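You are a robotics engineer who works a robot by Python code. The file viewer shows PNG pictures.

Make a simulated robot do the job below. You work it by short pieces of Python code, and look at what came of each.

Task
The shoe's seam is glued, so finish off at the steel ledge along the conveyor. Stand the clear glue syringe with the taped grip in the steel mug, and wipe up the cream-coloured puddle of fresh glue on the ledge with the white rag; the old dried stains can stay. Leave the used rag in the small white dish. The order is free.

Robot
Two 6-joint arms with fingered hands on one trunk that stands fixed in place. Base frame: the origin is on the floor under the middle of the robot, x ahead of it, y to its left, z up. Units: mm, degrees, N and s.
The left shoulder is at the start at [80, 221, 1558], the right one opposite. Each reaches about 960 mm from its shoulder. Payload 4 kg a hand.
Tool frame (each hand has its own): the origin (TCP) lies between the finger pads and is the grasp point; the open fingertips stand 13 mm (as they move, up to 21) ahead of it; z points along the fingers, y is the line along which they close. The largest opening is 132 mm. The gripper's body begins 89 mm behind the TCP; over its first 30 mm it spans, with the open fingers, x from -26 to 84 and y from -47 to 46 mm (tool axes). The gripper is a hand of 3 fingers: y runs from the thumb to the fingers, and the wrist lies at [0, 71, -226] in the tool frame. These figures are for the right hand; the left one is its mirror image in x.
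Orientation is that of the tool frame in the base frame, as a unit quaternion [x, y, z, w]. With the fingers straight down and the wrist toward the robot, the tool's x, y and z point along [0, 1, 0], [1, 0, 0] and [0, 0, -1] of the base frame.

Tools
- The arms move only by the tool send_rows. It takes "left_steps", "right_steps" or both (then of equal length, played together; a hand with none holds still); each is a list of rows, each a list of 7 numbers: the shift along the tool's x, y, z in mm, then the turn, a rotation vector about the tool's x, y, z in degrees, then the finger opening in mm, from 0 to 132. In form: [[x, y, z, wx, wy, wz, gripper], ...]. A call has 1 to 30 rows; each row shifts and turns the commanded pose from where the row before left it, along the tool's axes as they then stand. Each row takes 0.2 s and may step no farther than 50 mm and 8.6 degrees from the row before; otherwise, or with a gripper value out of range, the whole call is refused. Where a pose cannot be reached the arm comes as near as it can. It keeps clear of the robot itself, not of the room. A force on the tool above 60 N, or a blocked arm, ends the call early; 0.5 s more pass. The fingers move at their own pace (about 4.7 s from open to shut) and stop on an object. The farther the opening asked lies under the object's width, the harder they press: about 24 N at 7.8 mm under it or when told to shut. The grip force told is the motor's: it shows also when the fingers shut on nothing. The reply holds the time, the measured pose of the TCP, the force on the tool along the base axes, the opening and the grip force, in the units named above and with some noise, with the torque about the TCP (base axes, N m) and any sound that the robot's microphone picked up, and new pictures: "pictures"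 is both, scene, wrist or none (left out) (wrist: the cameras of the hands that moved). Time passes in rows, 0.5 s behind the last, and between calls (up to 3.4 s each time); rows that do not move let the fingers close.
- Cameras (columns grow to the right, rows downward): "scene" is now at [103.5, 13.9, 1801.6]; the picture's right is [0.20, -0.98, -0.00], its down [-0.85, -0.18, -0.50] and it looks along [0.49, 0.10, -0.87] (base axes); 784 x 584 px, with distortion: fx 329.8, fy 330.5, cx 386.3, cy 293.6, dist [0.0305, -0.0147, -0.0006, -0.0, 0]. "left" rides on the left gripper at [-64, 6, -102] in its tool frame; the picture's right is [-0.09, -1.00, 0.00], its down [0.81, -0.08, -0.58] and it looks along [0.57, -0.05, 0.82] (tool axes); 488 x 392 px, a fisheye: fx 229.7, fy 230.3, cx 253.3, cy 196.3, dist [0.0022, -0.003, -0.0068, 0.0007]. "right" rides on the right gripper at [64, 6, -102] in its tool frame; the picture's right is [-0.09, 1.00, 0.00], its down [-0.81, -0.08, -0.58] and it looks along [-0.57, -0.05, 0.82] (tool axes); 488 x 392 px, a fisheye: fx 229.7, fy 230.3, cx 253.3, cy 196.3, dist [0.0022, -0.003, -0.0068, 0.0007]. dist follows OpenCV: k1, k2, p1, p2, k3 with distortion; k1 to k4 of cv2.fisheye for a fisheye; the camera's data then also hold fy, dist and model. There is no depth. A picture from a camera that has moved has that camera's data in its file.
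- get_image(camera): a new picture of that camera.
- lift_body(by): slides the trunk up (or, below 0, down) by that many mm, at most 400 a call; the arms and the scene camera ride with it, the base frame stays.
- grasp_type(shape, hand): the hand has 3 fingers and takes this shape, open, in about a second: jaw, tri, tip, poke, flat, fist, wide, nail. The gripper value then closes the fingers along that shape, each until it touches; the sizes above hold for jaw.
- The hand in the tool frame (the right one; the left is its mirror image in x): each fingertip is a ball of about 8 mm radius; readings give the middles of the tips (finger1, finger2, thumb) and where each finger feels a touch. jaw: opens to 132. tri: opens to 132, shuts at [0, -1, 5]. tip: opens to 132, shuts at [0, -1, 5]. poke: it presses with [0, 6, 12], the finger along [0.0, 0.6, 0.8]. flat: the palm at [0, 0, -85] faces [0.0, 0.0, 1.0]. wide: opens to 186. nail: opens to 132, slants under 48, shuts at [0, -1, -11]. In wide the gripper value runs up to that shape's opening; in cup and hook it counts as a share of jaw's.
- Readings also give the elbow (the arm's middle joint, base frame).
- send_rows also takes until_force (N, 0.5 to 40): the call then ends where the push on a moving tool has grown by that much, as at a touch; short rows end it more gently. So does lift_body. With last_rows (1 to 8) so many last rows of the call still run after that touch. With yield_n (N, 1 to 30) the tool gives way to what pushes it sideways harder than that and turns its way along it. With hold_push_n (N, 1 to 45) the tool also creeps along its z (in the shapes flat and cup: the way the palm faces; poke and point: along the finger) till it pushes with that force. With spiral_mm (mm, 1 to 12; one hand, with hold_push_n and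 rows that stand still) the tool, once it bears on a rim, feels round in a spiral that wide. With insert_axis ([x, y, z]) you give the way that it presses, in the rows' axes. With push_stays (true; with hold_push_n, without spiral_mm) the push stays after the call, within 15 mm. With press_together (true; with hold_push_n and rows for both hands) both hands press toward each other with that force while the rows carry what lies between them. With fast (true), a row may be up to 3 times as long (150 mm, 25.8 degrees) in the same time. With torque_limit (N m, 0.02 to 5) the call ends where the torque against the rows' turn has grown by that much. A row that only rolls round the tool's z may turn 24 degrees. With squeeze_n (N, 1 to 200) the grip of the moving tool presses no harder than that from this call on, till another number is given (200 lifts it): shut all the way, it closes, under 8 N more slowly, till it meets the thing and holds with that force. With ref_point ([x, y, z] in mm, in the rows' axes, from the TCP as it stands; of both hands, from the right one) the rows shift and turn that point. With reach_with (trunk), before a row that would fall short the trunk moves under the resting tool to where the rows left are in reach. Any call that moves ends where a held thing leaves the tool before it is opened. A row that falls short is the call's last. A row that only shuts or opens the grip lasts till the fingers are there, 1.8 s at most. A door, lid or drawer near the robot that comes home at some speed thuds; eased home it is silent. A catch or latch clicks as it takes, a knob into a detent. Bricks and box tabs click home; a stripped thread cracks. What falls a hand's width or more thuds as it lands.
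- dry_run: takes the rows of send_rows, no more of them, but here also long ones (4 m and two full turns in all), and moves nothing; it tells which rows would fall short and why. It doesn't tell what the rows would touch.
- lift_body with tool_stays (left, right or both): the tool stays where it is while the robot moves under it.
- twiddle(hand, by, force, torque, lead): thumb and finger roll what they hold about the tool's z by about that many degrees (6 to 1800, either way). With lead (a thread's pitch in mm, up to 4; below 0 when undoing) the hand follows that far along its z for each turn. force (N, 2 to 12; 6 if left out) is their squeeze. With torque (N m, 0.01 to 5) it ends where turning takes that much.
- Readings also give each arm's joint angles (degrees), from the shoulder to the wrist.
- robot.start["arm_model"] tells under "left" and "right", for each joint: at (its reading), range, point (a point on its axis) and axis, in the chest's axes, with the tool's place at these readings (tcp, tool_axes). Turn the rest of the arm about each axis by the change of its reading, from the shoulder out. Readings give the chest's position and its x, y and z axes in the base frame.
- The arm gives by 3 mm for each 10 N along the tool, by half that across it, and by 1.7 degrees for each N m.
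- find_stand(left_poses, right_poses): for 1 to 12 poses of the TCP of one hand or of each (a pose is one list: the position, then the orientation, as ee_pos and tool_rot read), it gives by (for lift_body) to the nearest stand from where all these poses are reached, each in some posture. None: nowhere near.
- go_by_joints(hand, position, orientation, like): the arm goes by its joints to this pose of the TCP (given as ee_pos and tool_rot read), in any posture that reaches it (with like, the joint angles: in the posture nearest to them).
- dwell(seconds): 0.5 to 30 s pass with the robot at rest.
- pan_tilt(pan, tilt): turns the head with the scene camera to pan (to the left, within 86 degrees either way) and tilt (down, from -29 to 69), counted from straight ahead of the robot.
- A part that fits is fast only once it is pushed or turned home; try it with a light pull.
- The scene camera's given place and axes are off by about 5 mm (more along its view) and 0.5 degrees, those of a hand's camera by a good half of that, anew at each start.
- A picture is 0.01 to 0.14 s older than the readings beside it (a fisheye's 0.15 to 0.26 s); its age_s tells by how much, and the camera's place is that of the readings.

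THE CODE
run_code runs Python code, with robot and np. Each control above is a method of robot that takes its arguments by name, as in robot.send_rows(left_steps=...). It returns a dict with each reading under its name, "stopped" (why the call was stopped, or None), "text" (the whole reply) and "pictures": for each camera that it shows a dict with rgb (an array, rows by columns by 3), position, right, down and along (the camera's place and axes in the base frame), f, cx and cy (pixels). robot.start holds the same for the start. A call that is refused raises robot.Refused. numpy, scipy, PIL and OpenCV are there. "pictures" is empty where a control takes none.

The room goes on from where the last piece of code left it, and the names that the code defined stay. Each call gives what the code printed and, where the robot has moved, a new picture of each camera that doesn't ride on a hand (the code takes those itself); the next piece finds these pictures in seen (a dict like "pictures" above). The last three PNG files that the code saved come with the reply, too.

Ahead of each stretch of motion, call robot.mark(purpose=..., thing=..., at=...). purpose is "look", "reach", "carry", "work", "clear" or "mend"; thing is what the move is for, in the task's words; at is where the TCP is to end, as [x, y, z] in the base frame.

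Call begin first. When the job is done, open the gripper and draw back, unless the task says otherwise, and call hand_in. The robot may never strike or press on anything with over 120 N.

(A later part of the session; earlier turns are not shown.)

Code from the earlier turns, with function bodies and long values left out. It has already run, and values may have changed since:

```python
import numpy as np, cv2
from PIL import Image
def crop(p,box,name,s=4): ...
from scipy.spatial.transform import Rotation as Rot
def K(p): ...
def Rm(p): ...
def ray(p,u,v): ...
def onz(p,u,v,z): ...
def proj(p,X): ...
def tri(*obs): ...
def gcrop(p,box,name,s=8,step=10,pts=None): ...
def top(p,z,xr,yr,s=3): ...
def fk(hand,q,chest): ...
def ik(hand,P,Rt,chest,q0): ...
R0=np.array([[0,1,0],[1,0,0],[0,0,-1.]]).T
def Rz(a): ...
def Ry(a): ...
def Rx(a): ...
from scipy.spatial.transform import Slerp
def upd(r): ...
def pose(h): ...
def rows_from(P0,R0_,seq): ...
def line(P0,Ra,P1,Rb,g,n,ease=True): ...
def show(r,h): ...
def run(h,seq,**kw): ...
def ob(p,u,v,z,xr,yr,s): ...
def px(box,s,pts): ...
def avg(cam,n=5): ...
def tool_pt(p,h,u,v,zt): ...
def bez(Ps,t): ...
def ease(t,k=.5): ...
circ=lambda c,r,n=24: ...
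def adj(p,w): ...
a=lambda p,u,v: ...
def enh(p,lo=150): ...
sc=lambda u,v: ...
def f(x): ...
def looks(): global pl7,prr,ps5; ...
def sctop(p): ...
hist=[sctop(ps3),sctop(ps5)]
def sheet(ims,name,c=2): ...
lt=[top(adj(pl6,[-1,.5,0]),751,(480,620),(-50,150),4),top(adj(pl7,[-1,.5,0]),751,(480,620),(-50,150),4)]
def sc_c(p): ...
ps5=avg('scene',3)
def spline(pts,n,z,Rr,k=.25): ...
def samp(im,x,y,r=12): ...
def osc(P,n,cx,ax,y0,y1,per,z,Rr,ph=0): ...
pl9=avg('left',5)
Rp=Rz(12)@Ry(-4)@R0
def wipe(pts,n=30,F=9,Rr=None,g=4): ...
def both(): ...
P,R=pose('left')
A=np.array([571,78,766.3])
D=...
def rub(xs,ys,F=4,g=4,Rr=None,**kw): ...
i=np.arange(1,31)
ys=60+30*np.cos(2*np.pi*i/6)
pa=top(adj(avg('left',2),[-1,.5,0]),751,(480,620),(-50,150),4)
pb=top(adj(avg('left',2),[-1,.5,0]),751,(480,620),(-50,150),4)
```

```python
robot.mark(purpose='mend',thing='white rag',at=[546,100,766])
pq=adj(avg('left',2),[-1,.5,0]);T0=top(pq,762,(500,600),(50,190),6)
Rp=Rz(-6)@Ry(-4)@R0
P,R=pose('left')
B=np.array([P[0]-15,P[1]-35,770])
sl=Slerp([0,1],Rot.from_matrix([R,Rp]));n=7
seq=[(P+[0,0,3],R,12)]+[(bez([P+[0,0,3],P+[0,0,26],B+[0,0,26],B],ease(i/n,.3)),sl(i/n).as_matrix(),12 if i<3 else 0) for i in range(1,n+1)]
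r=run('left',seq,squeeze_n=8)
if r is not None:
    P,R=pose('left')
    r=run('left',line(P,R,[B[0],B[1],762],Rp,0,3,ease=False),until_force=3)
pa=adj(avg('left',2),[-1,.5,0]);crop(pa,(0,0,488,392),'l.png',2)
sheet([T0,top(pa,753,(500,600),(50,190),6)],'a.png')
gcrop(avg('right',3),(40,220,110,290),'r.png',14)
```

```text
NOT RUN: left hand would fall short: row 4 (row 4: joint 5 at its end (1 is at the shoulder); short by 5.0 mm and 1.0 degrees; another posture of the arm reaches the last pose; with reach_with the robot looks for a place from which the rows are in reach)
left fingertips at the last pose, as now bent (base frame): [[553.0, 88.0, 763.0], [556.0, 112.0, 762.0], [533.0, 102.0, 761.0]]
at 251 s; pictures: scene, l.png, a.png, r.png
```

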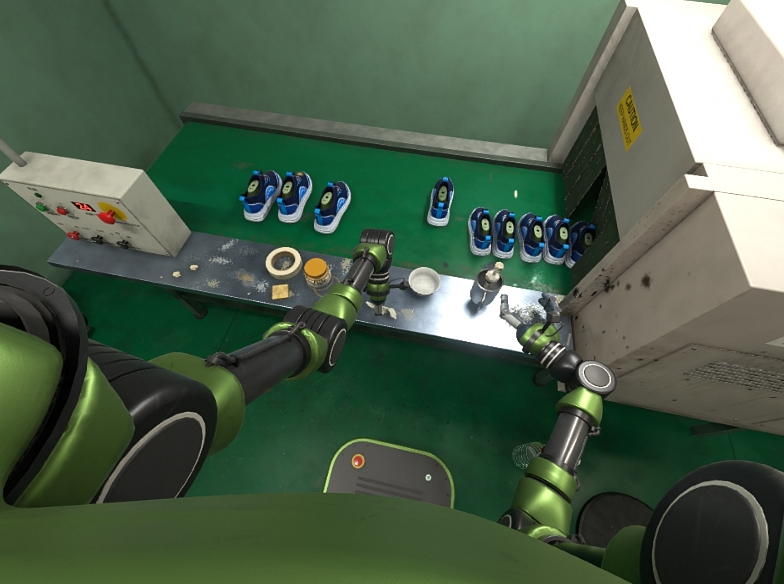

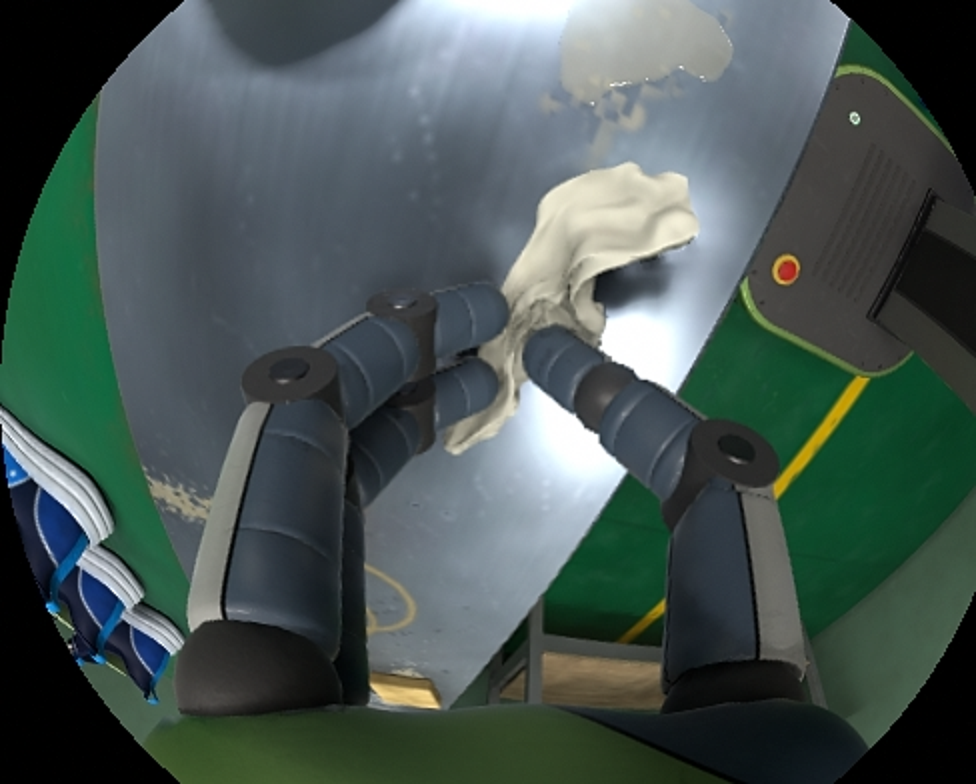

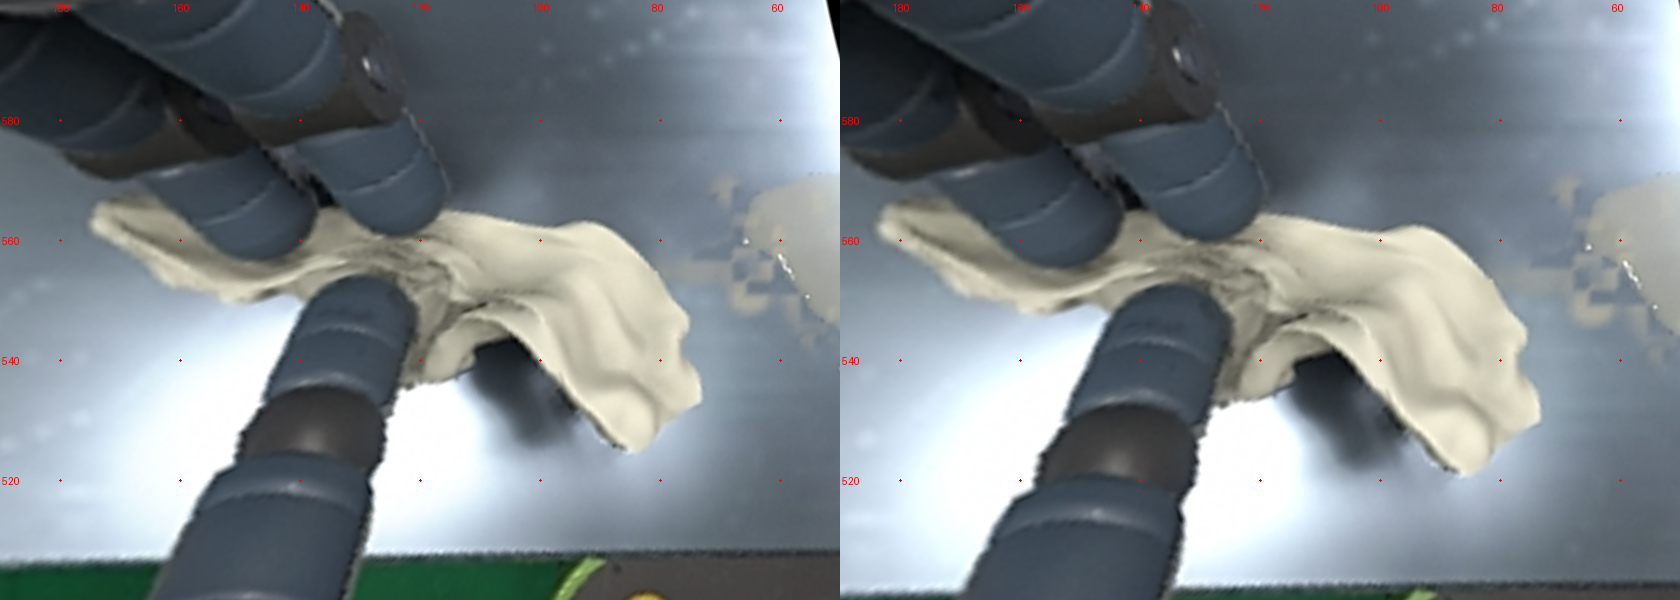

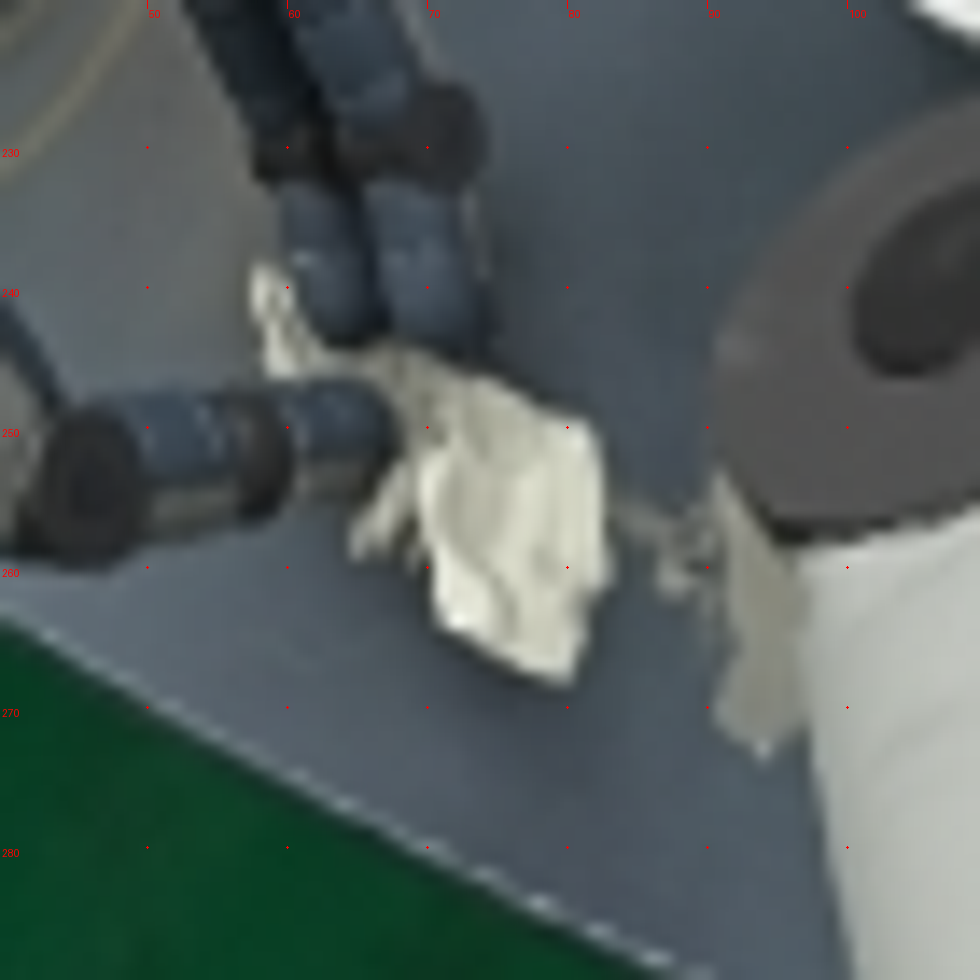

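```python
robot.mark(purpose='mend',thing='white rag',at=[544,98,766])
Rp=Rz(-6)@Ry(-6)@R0
Rm_=Rz(4)@Ry(-9)@R0
P,R=pose('left')
B=np.array([544,98,770.])
sl=Slerp([0,.4,1],Rot.from_matrix([R,Rm_,Rp]));n=7
seq=[(P+[0,0,3],R,12)]+[(bez([P+[0,0,3],P+[0,0,22],B+[0,0,22],B],ease(i/n,.3)),sl(i/n).as_matrix(),12 if i<3 else 0) for i in range(1,n+1)]
r=run('left',seq,squeeze_n=8)
if r is not None:
    P,R=pose('left')
    r=run('left',line(P,R,[B[0],B[1],762],Rp,0,3,ease=False),until_force=3)
pa=adj(avg('left',2),[-1,.5,0]);crop(pa,(0,0,488,392),'l.png',2)
sheet([top(pa,753,(500,600),(20,190),5),top(sc_c(avg('scene',3)),753,(500,600),(20,190),5)],'a.png')
gcrop(avg('right',3),(40,220,110,290),'r.png',14)
```

```text
stopped None t 253.2
  left_ee_pos [542.8, 99.0, 767.7]
  left_tool_rot [0.741, 0.669, 0.037, 0.036]
  left_ft_force [-0.1, 0.7, 0.8]
  left_ft_torque [-0.01, 0.01, -0.02]
  left_grip_width 0.0
  left_grip_force 7.7
  left_shape jaw
  left_fingertips [[-11.5, 2.3, 4.9], [12.4, 1.9, 4.9], [0.0, -4.9, 3.6]]
  left_joint angles [-14.1, 25.1, 0.0, 54.6, 4.8, -113.3, 8.9]
  left_elbow [267.7, 172.7, 1096.0]
  left joints allow a turn about the tool's z of [180.0, -160.0]
  chest [1.4, -0.3, 1423.2]
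["left joints allow a turn about the tool's z of: [180.0, -160.0]"]
stopped stopped in row 3 (left hand): the force on the tool changed by as much as was asked; the commanded pose now lies on the row's line, as far along as the tool got t 254.5
  left_ee_pos [543.6, 98.4, 766.0]
  left_tool_rot [0.742, 0.668, 0.035, 0.039]
  left_ft_force [-0.9, 0.6, 1.3]
  left_ft_torque [0.02, -0.01, 0.02]
  left_grip_width 0.0
  left_grip_force 7.6
  left_shape jaw
  left_fingertips [[-11.5, 2.3, 4.9], [11.9, 1.6, 3.7], [0.0, -4.9, 3.6]]
  left_joint angles [-14.0, 25.3, 0.0, 53.8, 5.0, -112.7, 8.6]
  left_elbow [268.9, 174.3, 1101.7]
  left joints allow a turn about the tool's z of [180.0, -160.0]
  chest [1.4, -0.3, 1423.2]
["left joints allow a turn about the tool's z of: [180.0, -160.0]", "stopped in row 3 (left hand): the force on the tool changed by as much as was asked; the commanded pose now lies on the row's line, as far along as the tool got"]
at 255 s; pictures: scene, l.png, a.png, r.png
```

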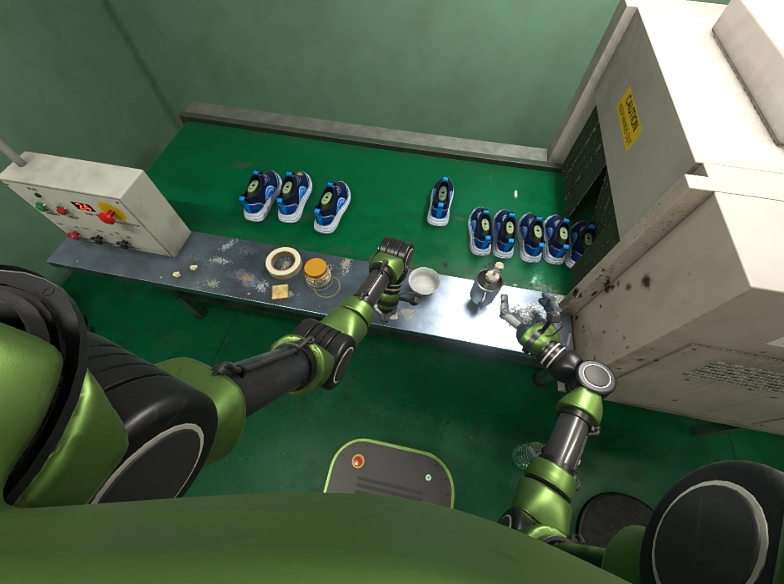

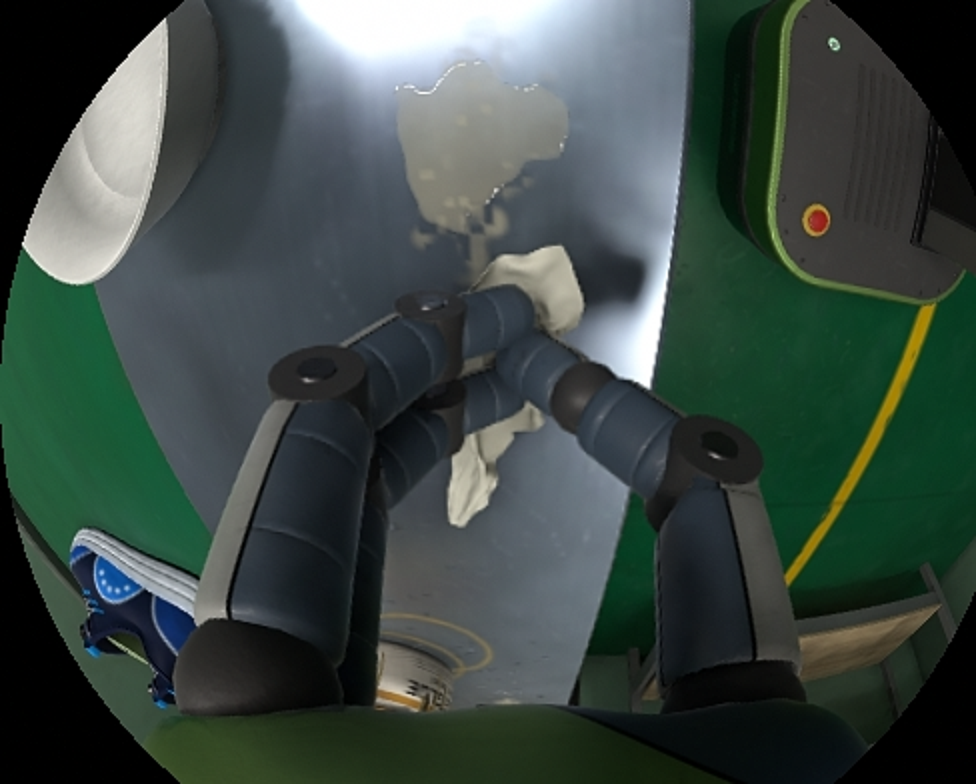

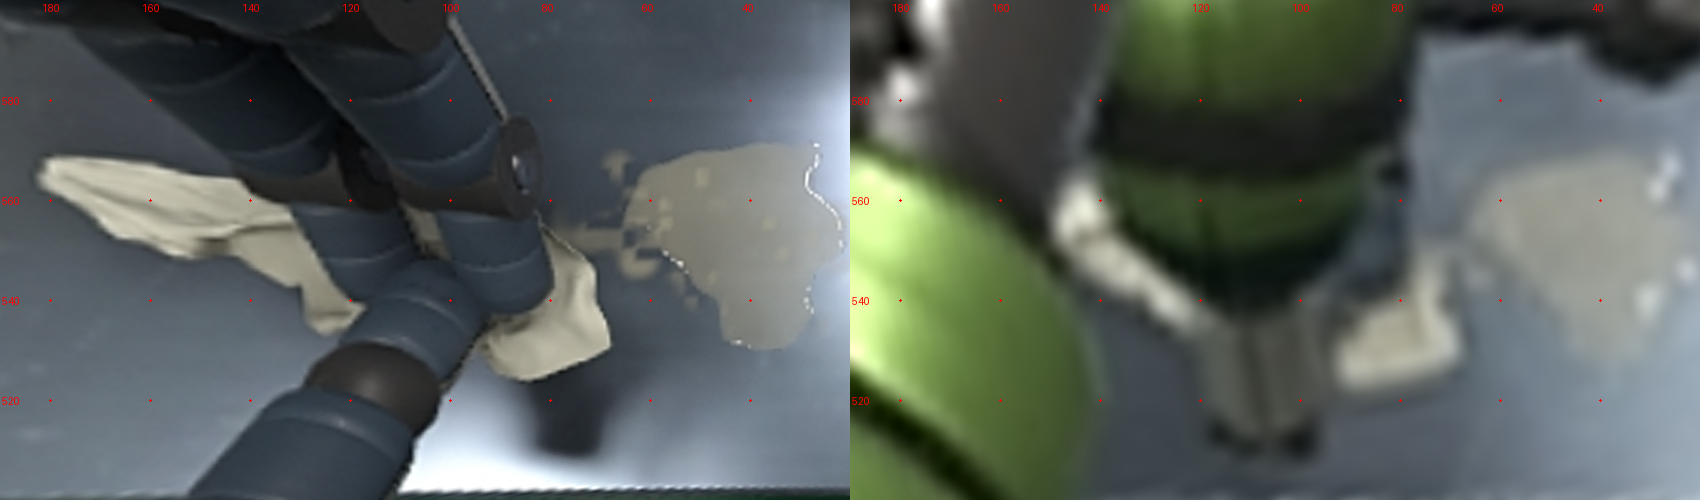

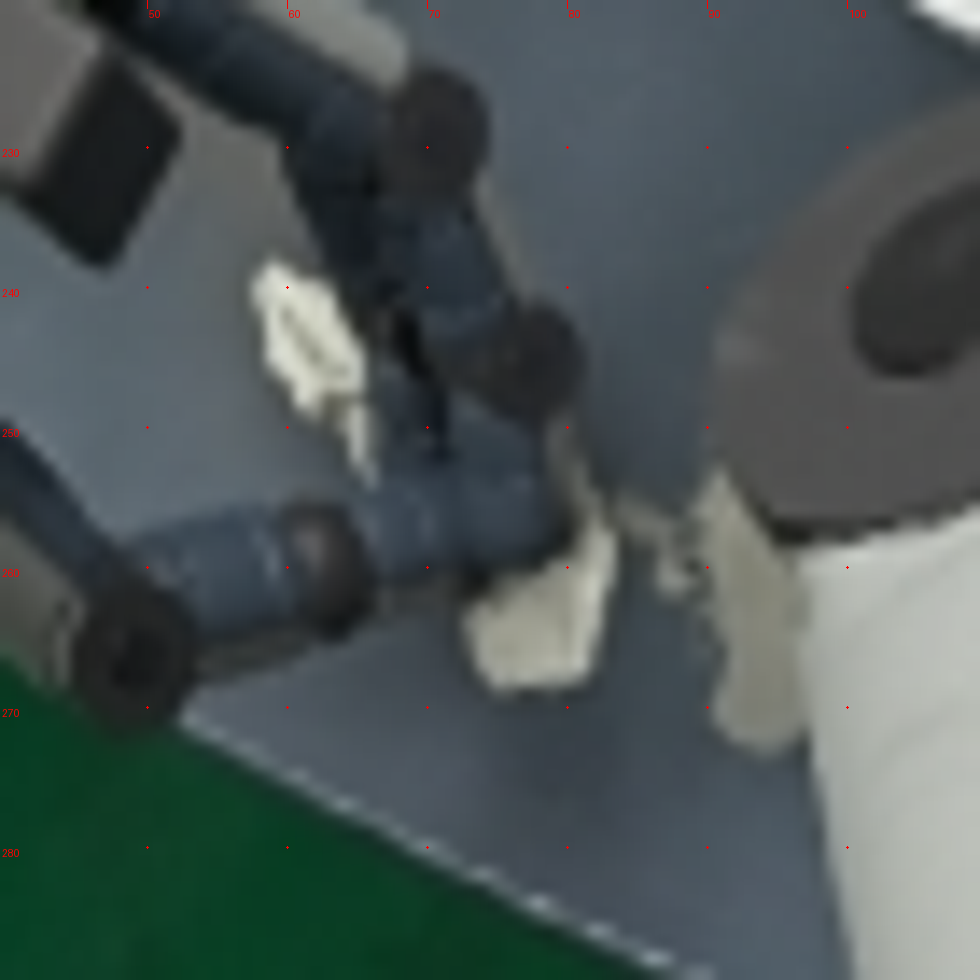

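```python
robot.mark(purpose='work',thing='puddle of fresh glue',at=[544,98,766])
T0=top(pa,751,(510,590),(0,110),7);S0=top(sc_c(avg('scene',3)),750,(510,590),(0,110),7)
wipe([[555,65],[564,45],[554,30],[539,41],[550,57],[564,45],[554,30],[539,41],[550,57]],F=9,g=0)
wipe([[563,45],[554,31],[540,41],[550,56],[560,45],[552,35],[545,48],[548,70],[544,98]],F=9,g=0)
pa=adj(avg('left',2),[-1,.5,0]);crop(pa,(0,0,488,392),'l.png',2)
T1=top(pa,751,(510,590),(0,110),7);S1=top(sc_c(avg('scene',3)),750,(510,590),(0,110),7)
sheet([T0,T1,S0,S1],'a.png')
```

```text
path 199 [538.8  29.8] [564.1  98.4]
None 261.1 [550.0, 54.5, 763.3] [-1.8, -2.8, 10.2] None
path 170 [539.9  30.8] [563.1  98. ]
None 267.6 [545.2, 96.6, 765.2] [0.8, -3.6, 8.8] None
at 268 s; pictures: scene, l.png, a.png
```

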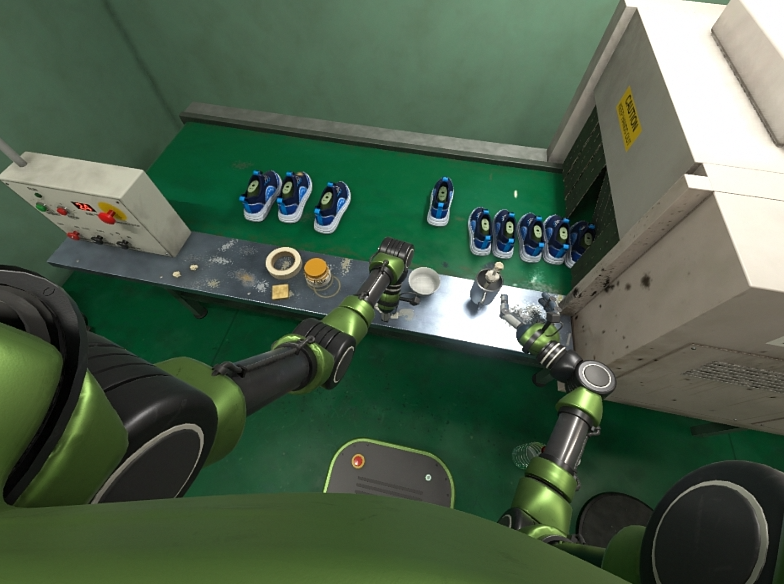

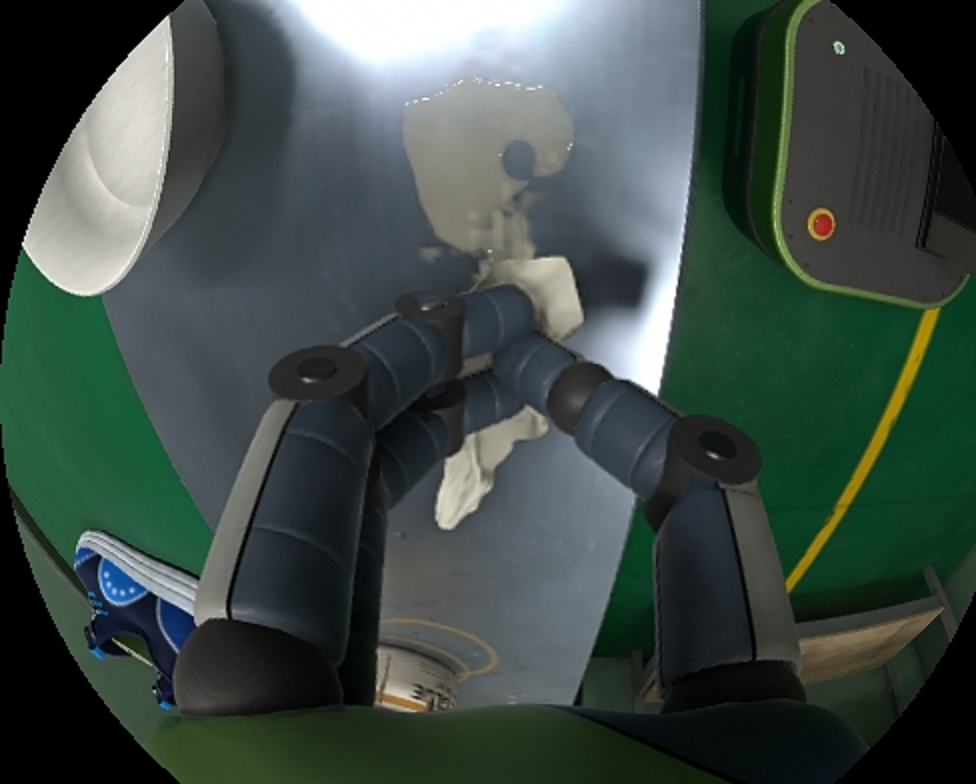

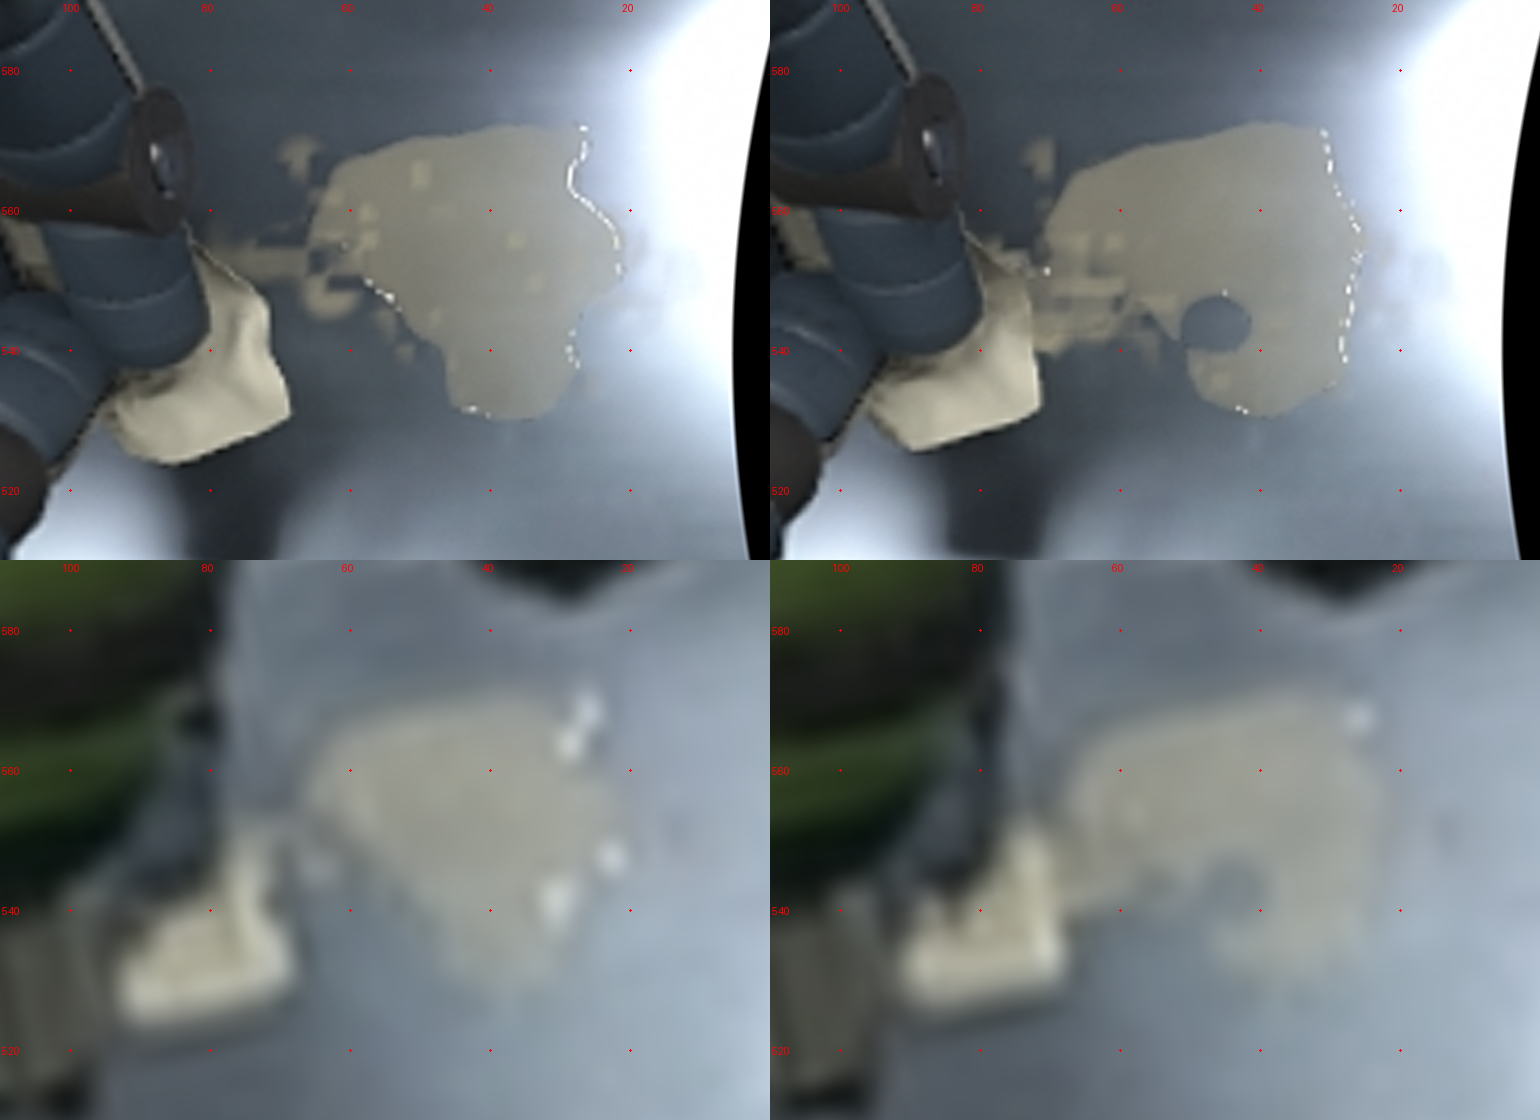

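```python
def chroma(p,box,s=5):
    a=cv2.GaussianBlur(p['rgb'].astype(np.float32),(0,0),.8)[box[1]:box[3],box[0]:box[2]]
    c=(a[...,0]-a[...,2])/(a[...,0]+1)
    im=cv2.applyColorMap(np.clip((c+.05)/.3*255,0,255).astype(np.uint8),cv2.COLORMAP_JET)[...,::-1]
    return Image.fromarray(np.ascontiguousarray(im)).resize((a.shape[1]*s,a.shape[0]*s),Image.BICUBIC)
pz=avg('left',6)
bx=(190,20,360,300)
sheet([chroma(pl9,bx,3),chroma(pq,bx,3),chroma(pz,bx,3)]+[Image.fromarray(p['rgb']).crop(bx).resize((510,840),Image.BICUBIC) for p in (pl9,pq,pz)],'a.png',3)
```

```text
at 268 s; pictures: a.png
```

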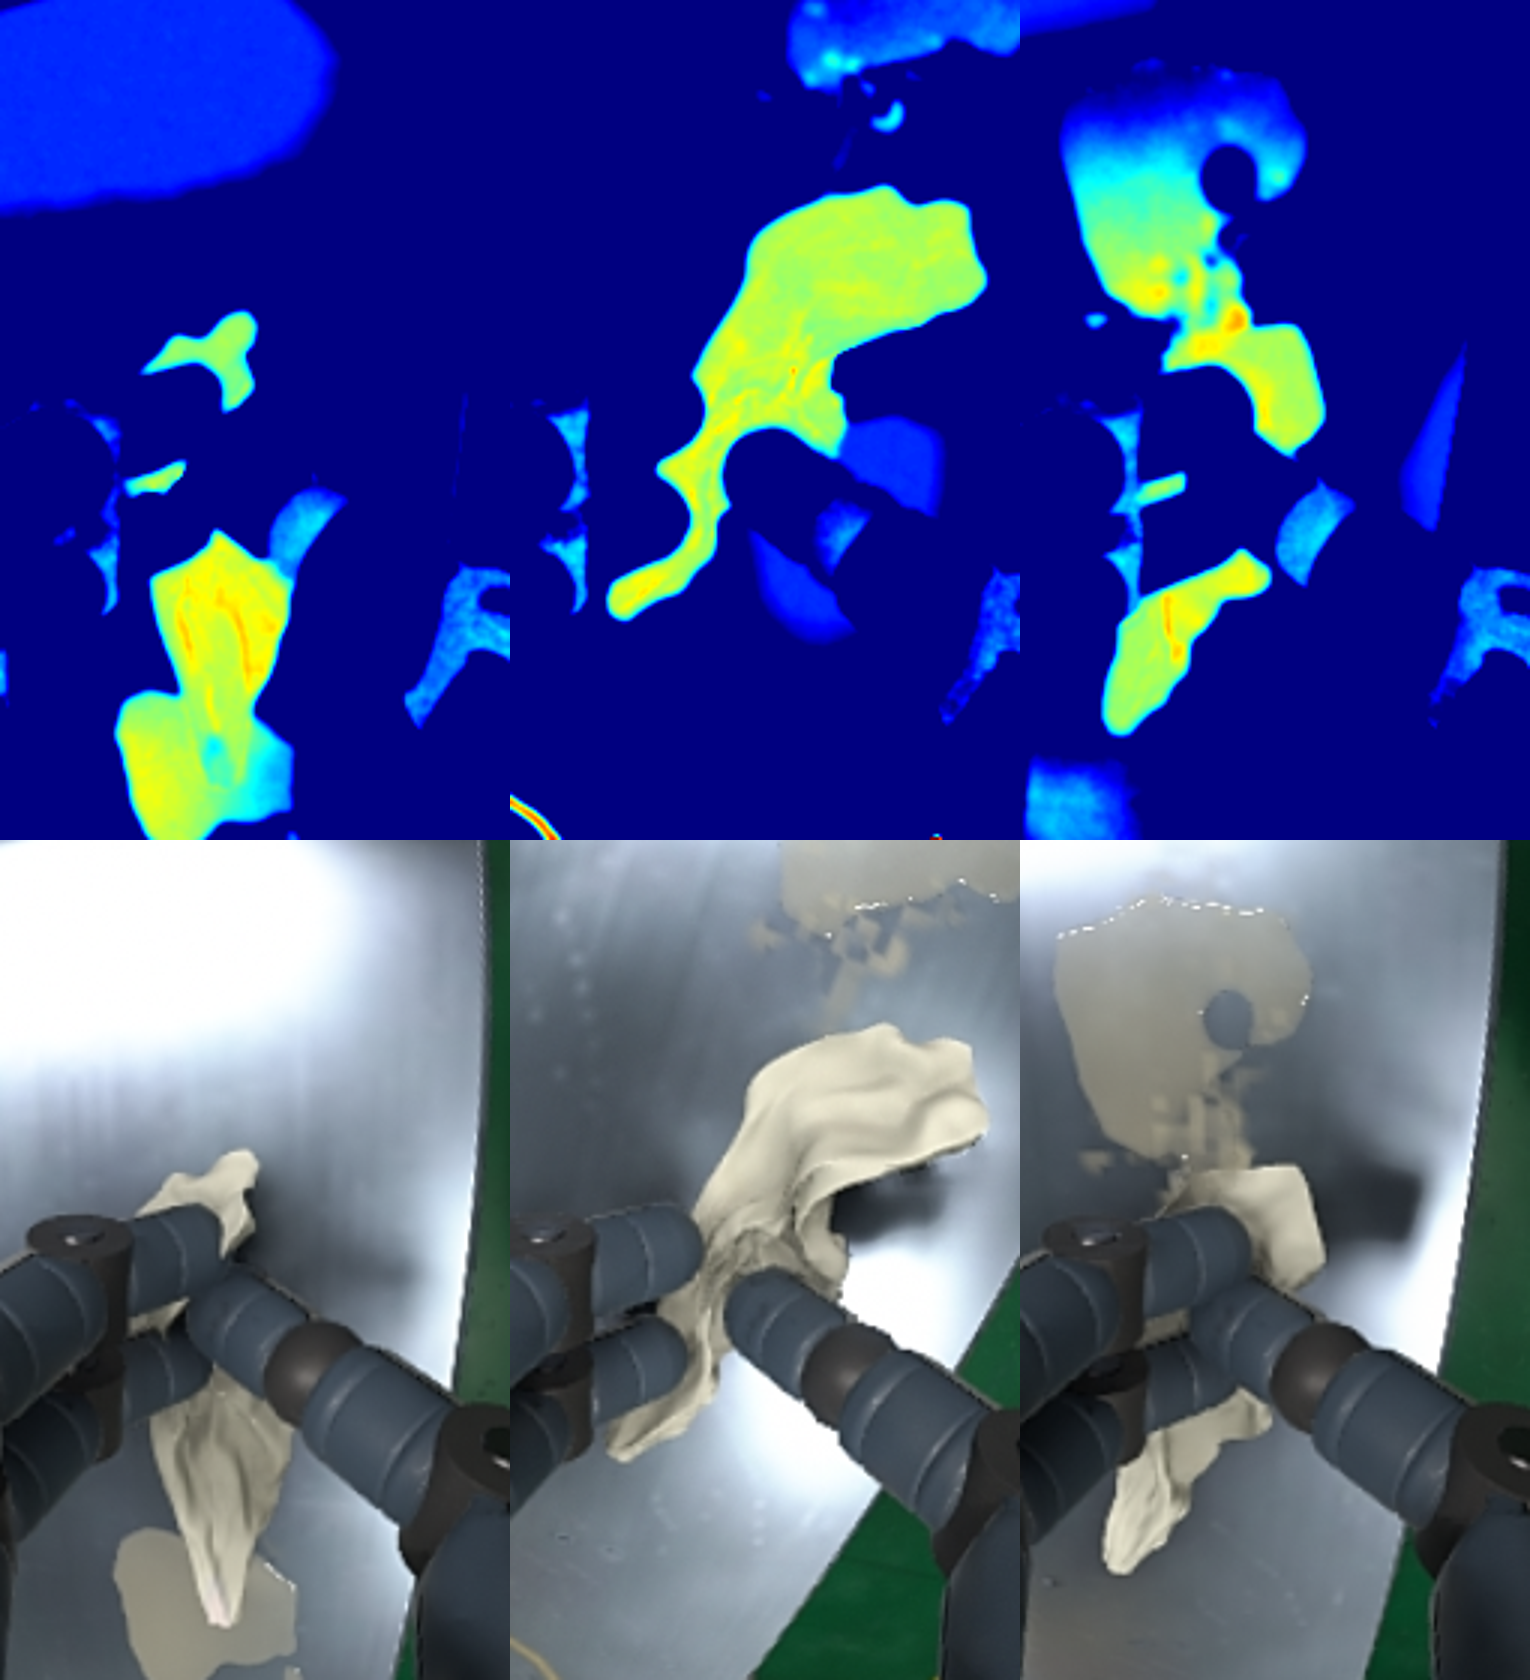

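```python
robot.mark(purpose='mend',thing='white rag',at=[553,43,766])
wipe([[541,40],[538,-18]],n=9,F=3,g=0)
P,R=pose('left')
Rp=Rz(4)@Ry(-5)@R0
seq=[(bez([P,P+[0,0,24],[548,15,792],[552,36,786]],ease(i/5,.3)),Slerp([0,1],Rot.from_matrix([R,Rp]))(i/5).as_matrix(),0) for i in range(1,6)]
r=run('left',seq)
pa=adj(avg('left',3),[-1,.5,0]);crop(pa,(0,0,488,392),'l.png',2)
sheet([top(pa,753,(490,600),(-70,130),4),top(sc_c(avg('scene',3)),753,(490,600),(-70,130),4)],'a.png')
gcrop(avg('right',3),(40,220,110,290),'r.png',14)
```

```text
path 115 [538. -18.] [545.2  96.6]
None 270.0 [537.3, -16.1, 766.8] [-0.3, 0.9, 3.0] None
stopped None t 271.6
  left_ee_pos [551.6, 36.6, 782.4]
  left_tool_rot [0.682, 0.731, 0.03, 0.028]
  left_ft_force [0.4, 0.3, -0.1]
  left_ft_torque [-0.01, 0.01, -0.02]
  left_grip_width 0.0
  left_grip_force 3.6
  left_shape jaw
  left_fingertips [[-11.5, 2.3, 4.9], [12.6, 3.0, 4.1], [-0.3, -6.4, 2.7]]
  left_joint angles [-19.1, 30.4, 0.0, 48.3, 14.0, -111.0, 24.2]
  left_elbow [288.6, 146.7, 1119.0]
  left joints allow a turn about the tool's z of [200.0, -140.0]
  chest [3.8, -0.4, 1422.2]
["left joints allow a turn about the tool's z of: [200.0, -140.0]"]
at 272 s; pictures: scene, l.png, a.png, r.png
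```

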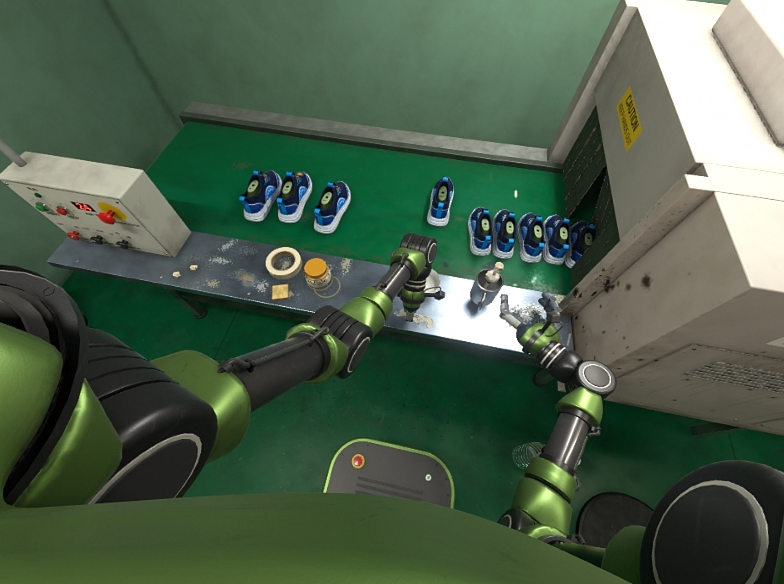

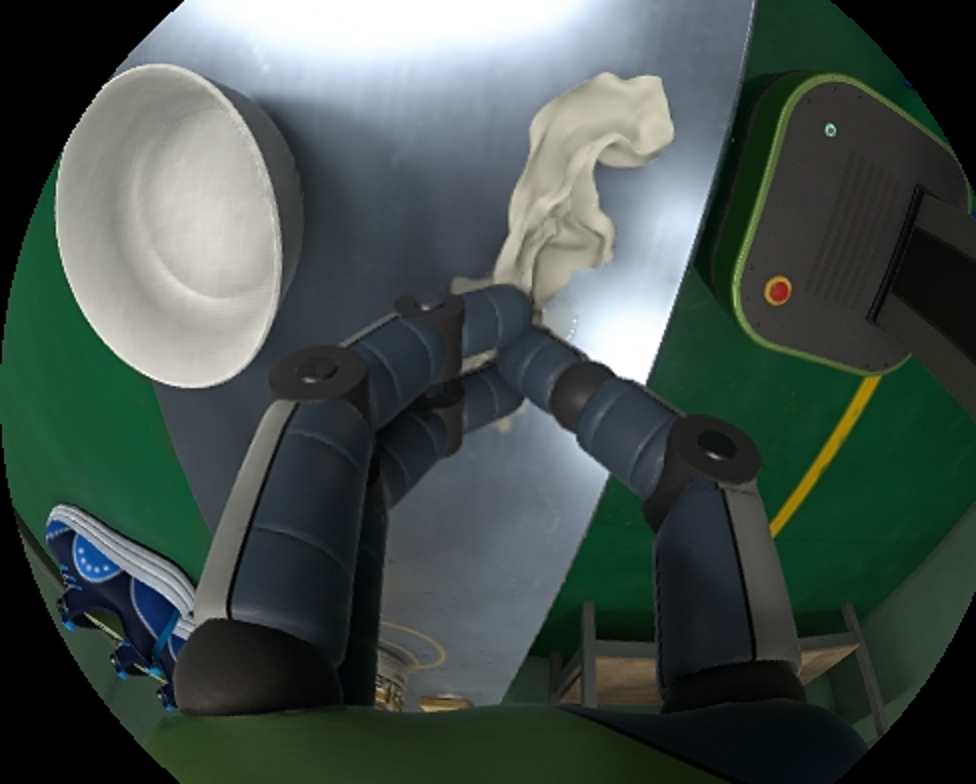

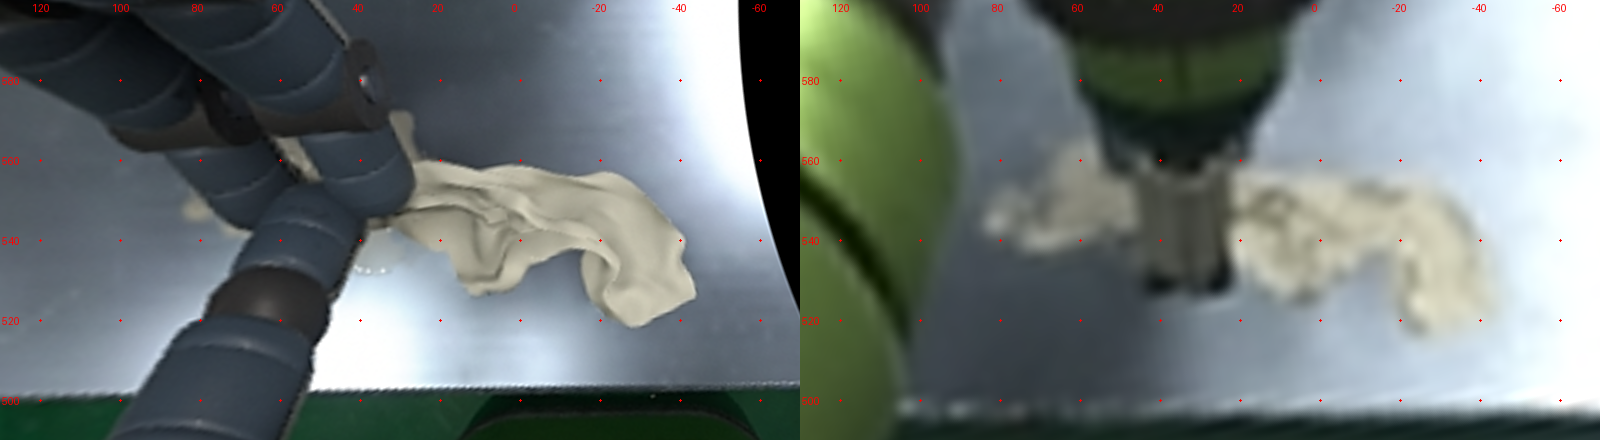

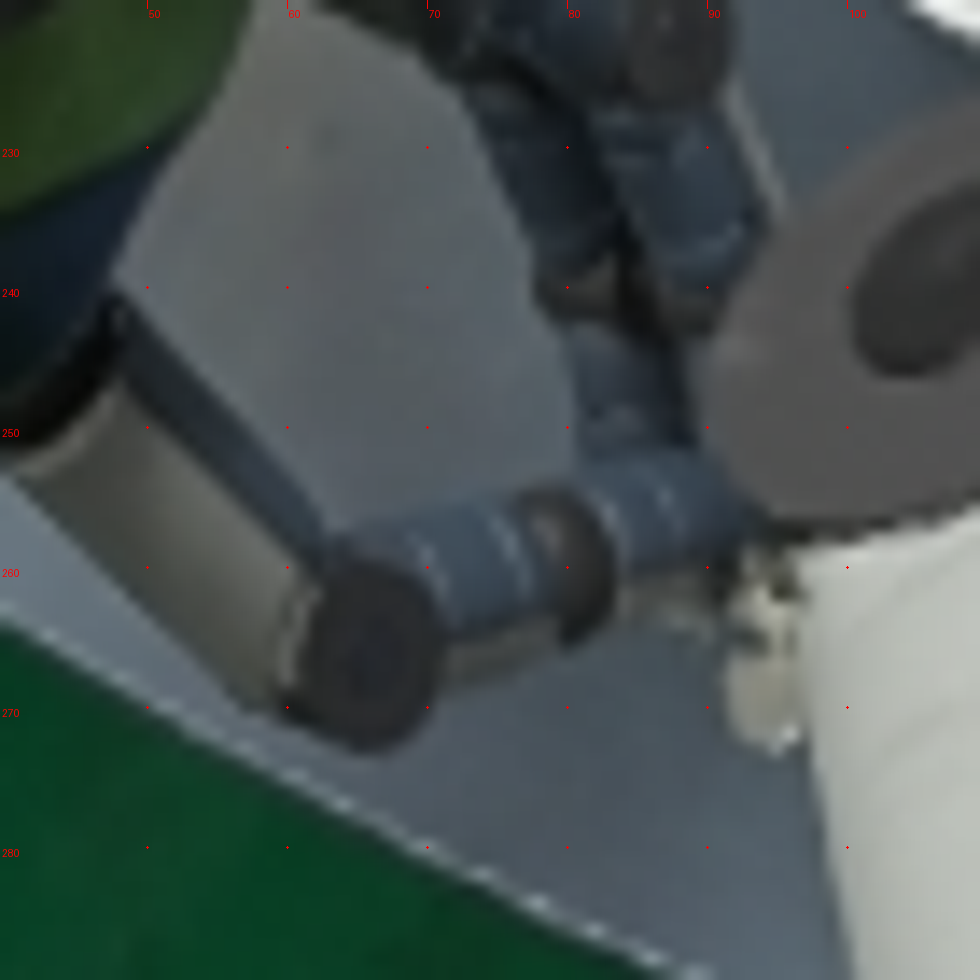

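```python
robot.mark(purpose='work',thing='puddle of fresh glue',at=[550,-40,766])
Rp=Rz(6)@Ry(-7)@R0
P,R=pose('left')
r=run('left',line(P,R,[553,43,770],Rp,0,3,ease=False)+line([553,43,770],Rp,[553,43,762],Rp,0,3,ease=False),until_force=2.5)
wipe([[547,66],[557,68],[564,48],[555,30],[540,38],[546,62],[558,62]],F=3,g=0)
wipe([[564,45],[554,30],[540,38],[547,60],[559,56],[556,30],[550,-40]],F=3,g=0)
pa=adj(avg('left',3),[-1,.5,0]);crop(pa,(0,0,488,392),'l.png',2)
T2=top(pa,751,(510,590),(0,110),7);S2=top(sc_c(avg('scene',3)),750,(510,590),(0,110),7)
sheet([T1,T2,S1,S2],'a.png')
```

```text
stopped stopped in row 6 (left hand): the force on the tool changed by as much as was asked; the commanded pose now lies on the row's line, as far along as the tool got t 273.6
  left_ee_pos [552.1, 43.5, 763.6]
  left_tool_rot [0.668, 0.741, 0.045, 0.043]
  left_ft_force [-1.0, 0.4, 0.4]
  left_ft_torque [0.0, 0.02, 0.01]
  left_grip_width 0.0
  left_grip_force 8.2
  left_shape jaw
  left_fingertips [[-12.1, 2.6, 4.1], [11.9, 1.4, 4.1], [0.9, -4.4, 2.9]]
  left_joint angles [-18.5, 29.2, 0.0, 47.7, 13.7, -106.6, 24.9]
  left_elbow [286.1, 150.5, 1111.9]
  left joints allow a turn about the tool's z of [200.0, -140.0]
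  chest [3.8, -0.4, 1422.2]
["left joints allow a turn about the tool's z of: [200.0, -140.0]", "stopped in row 6 (left hand): the force on the tool changed by as much as was asked; the commanded pose now lies on the row's line, as far along as the tool got"]
path 135 [538.9  29.5] [564.  69.]
None 280.1 [558.1, 62.6, 763.9] [0.6, -0.1, 1.7] None
path 191 [539.2 -40. ] [564.   62.6]
None 286.6 [550.8, -41.5, 764.5] [0.5, 1.6, 3.1] None
at 287 s; pictures: scene, l.png, a.png
```

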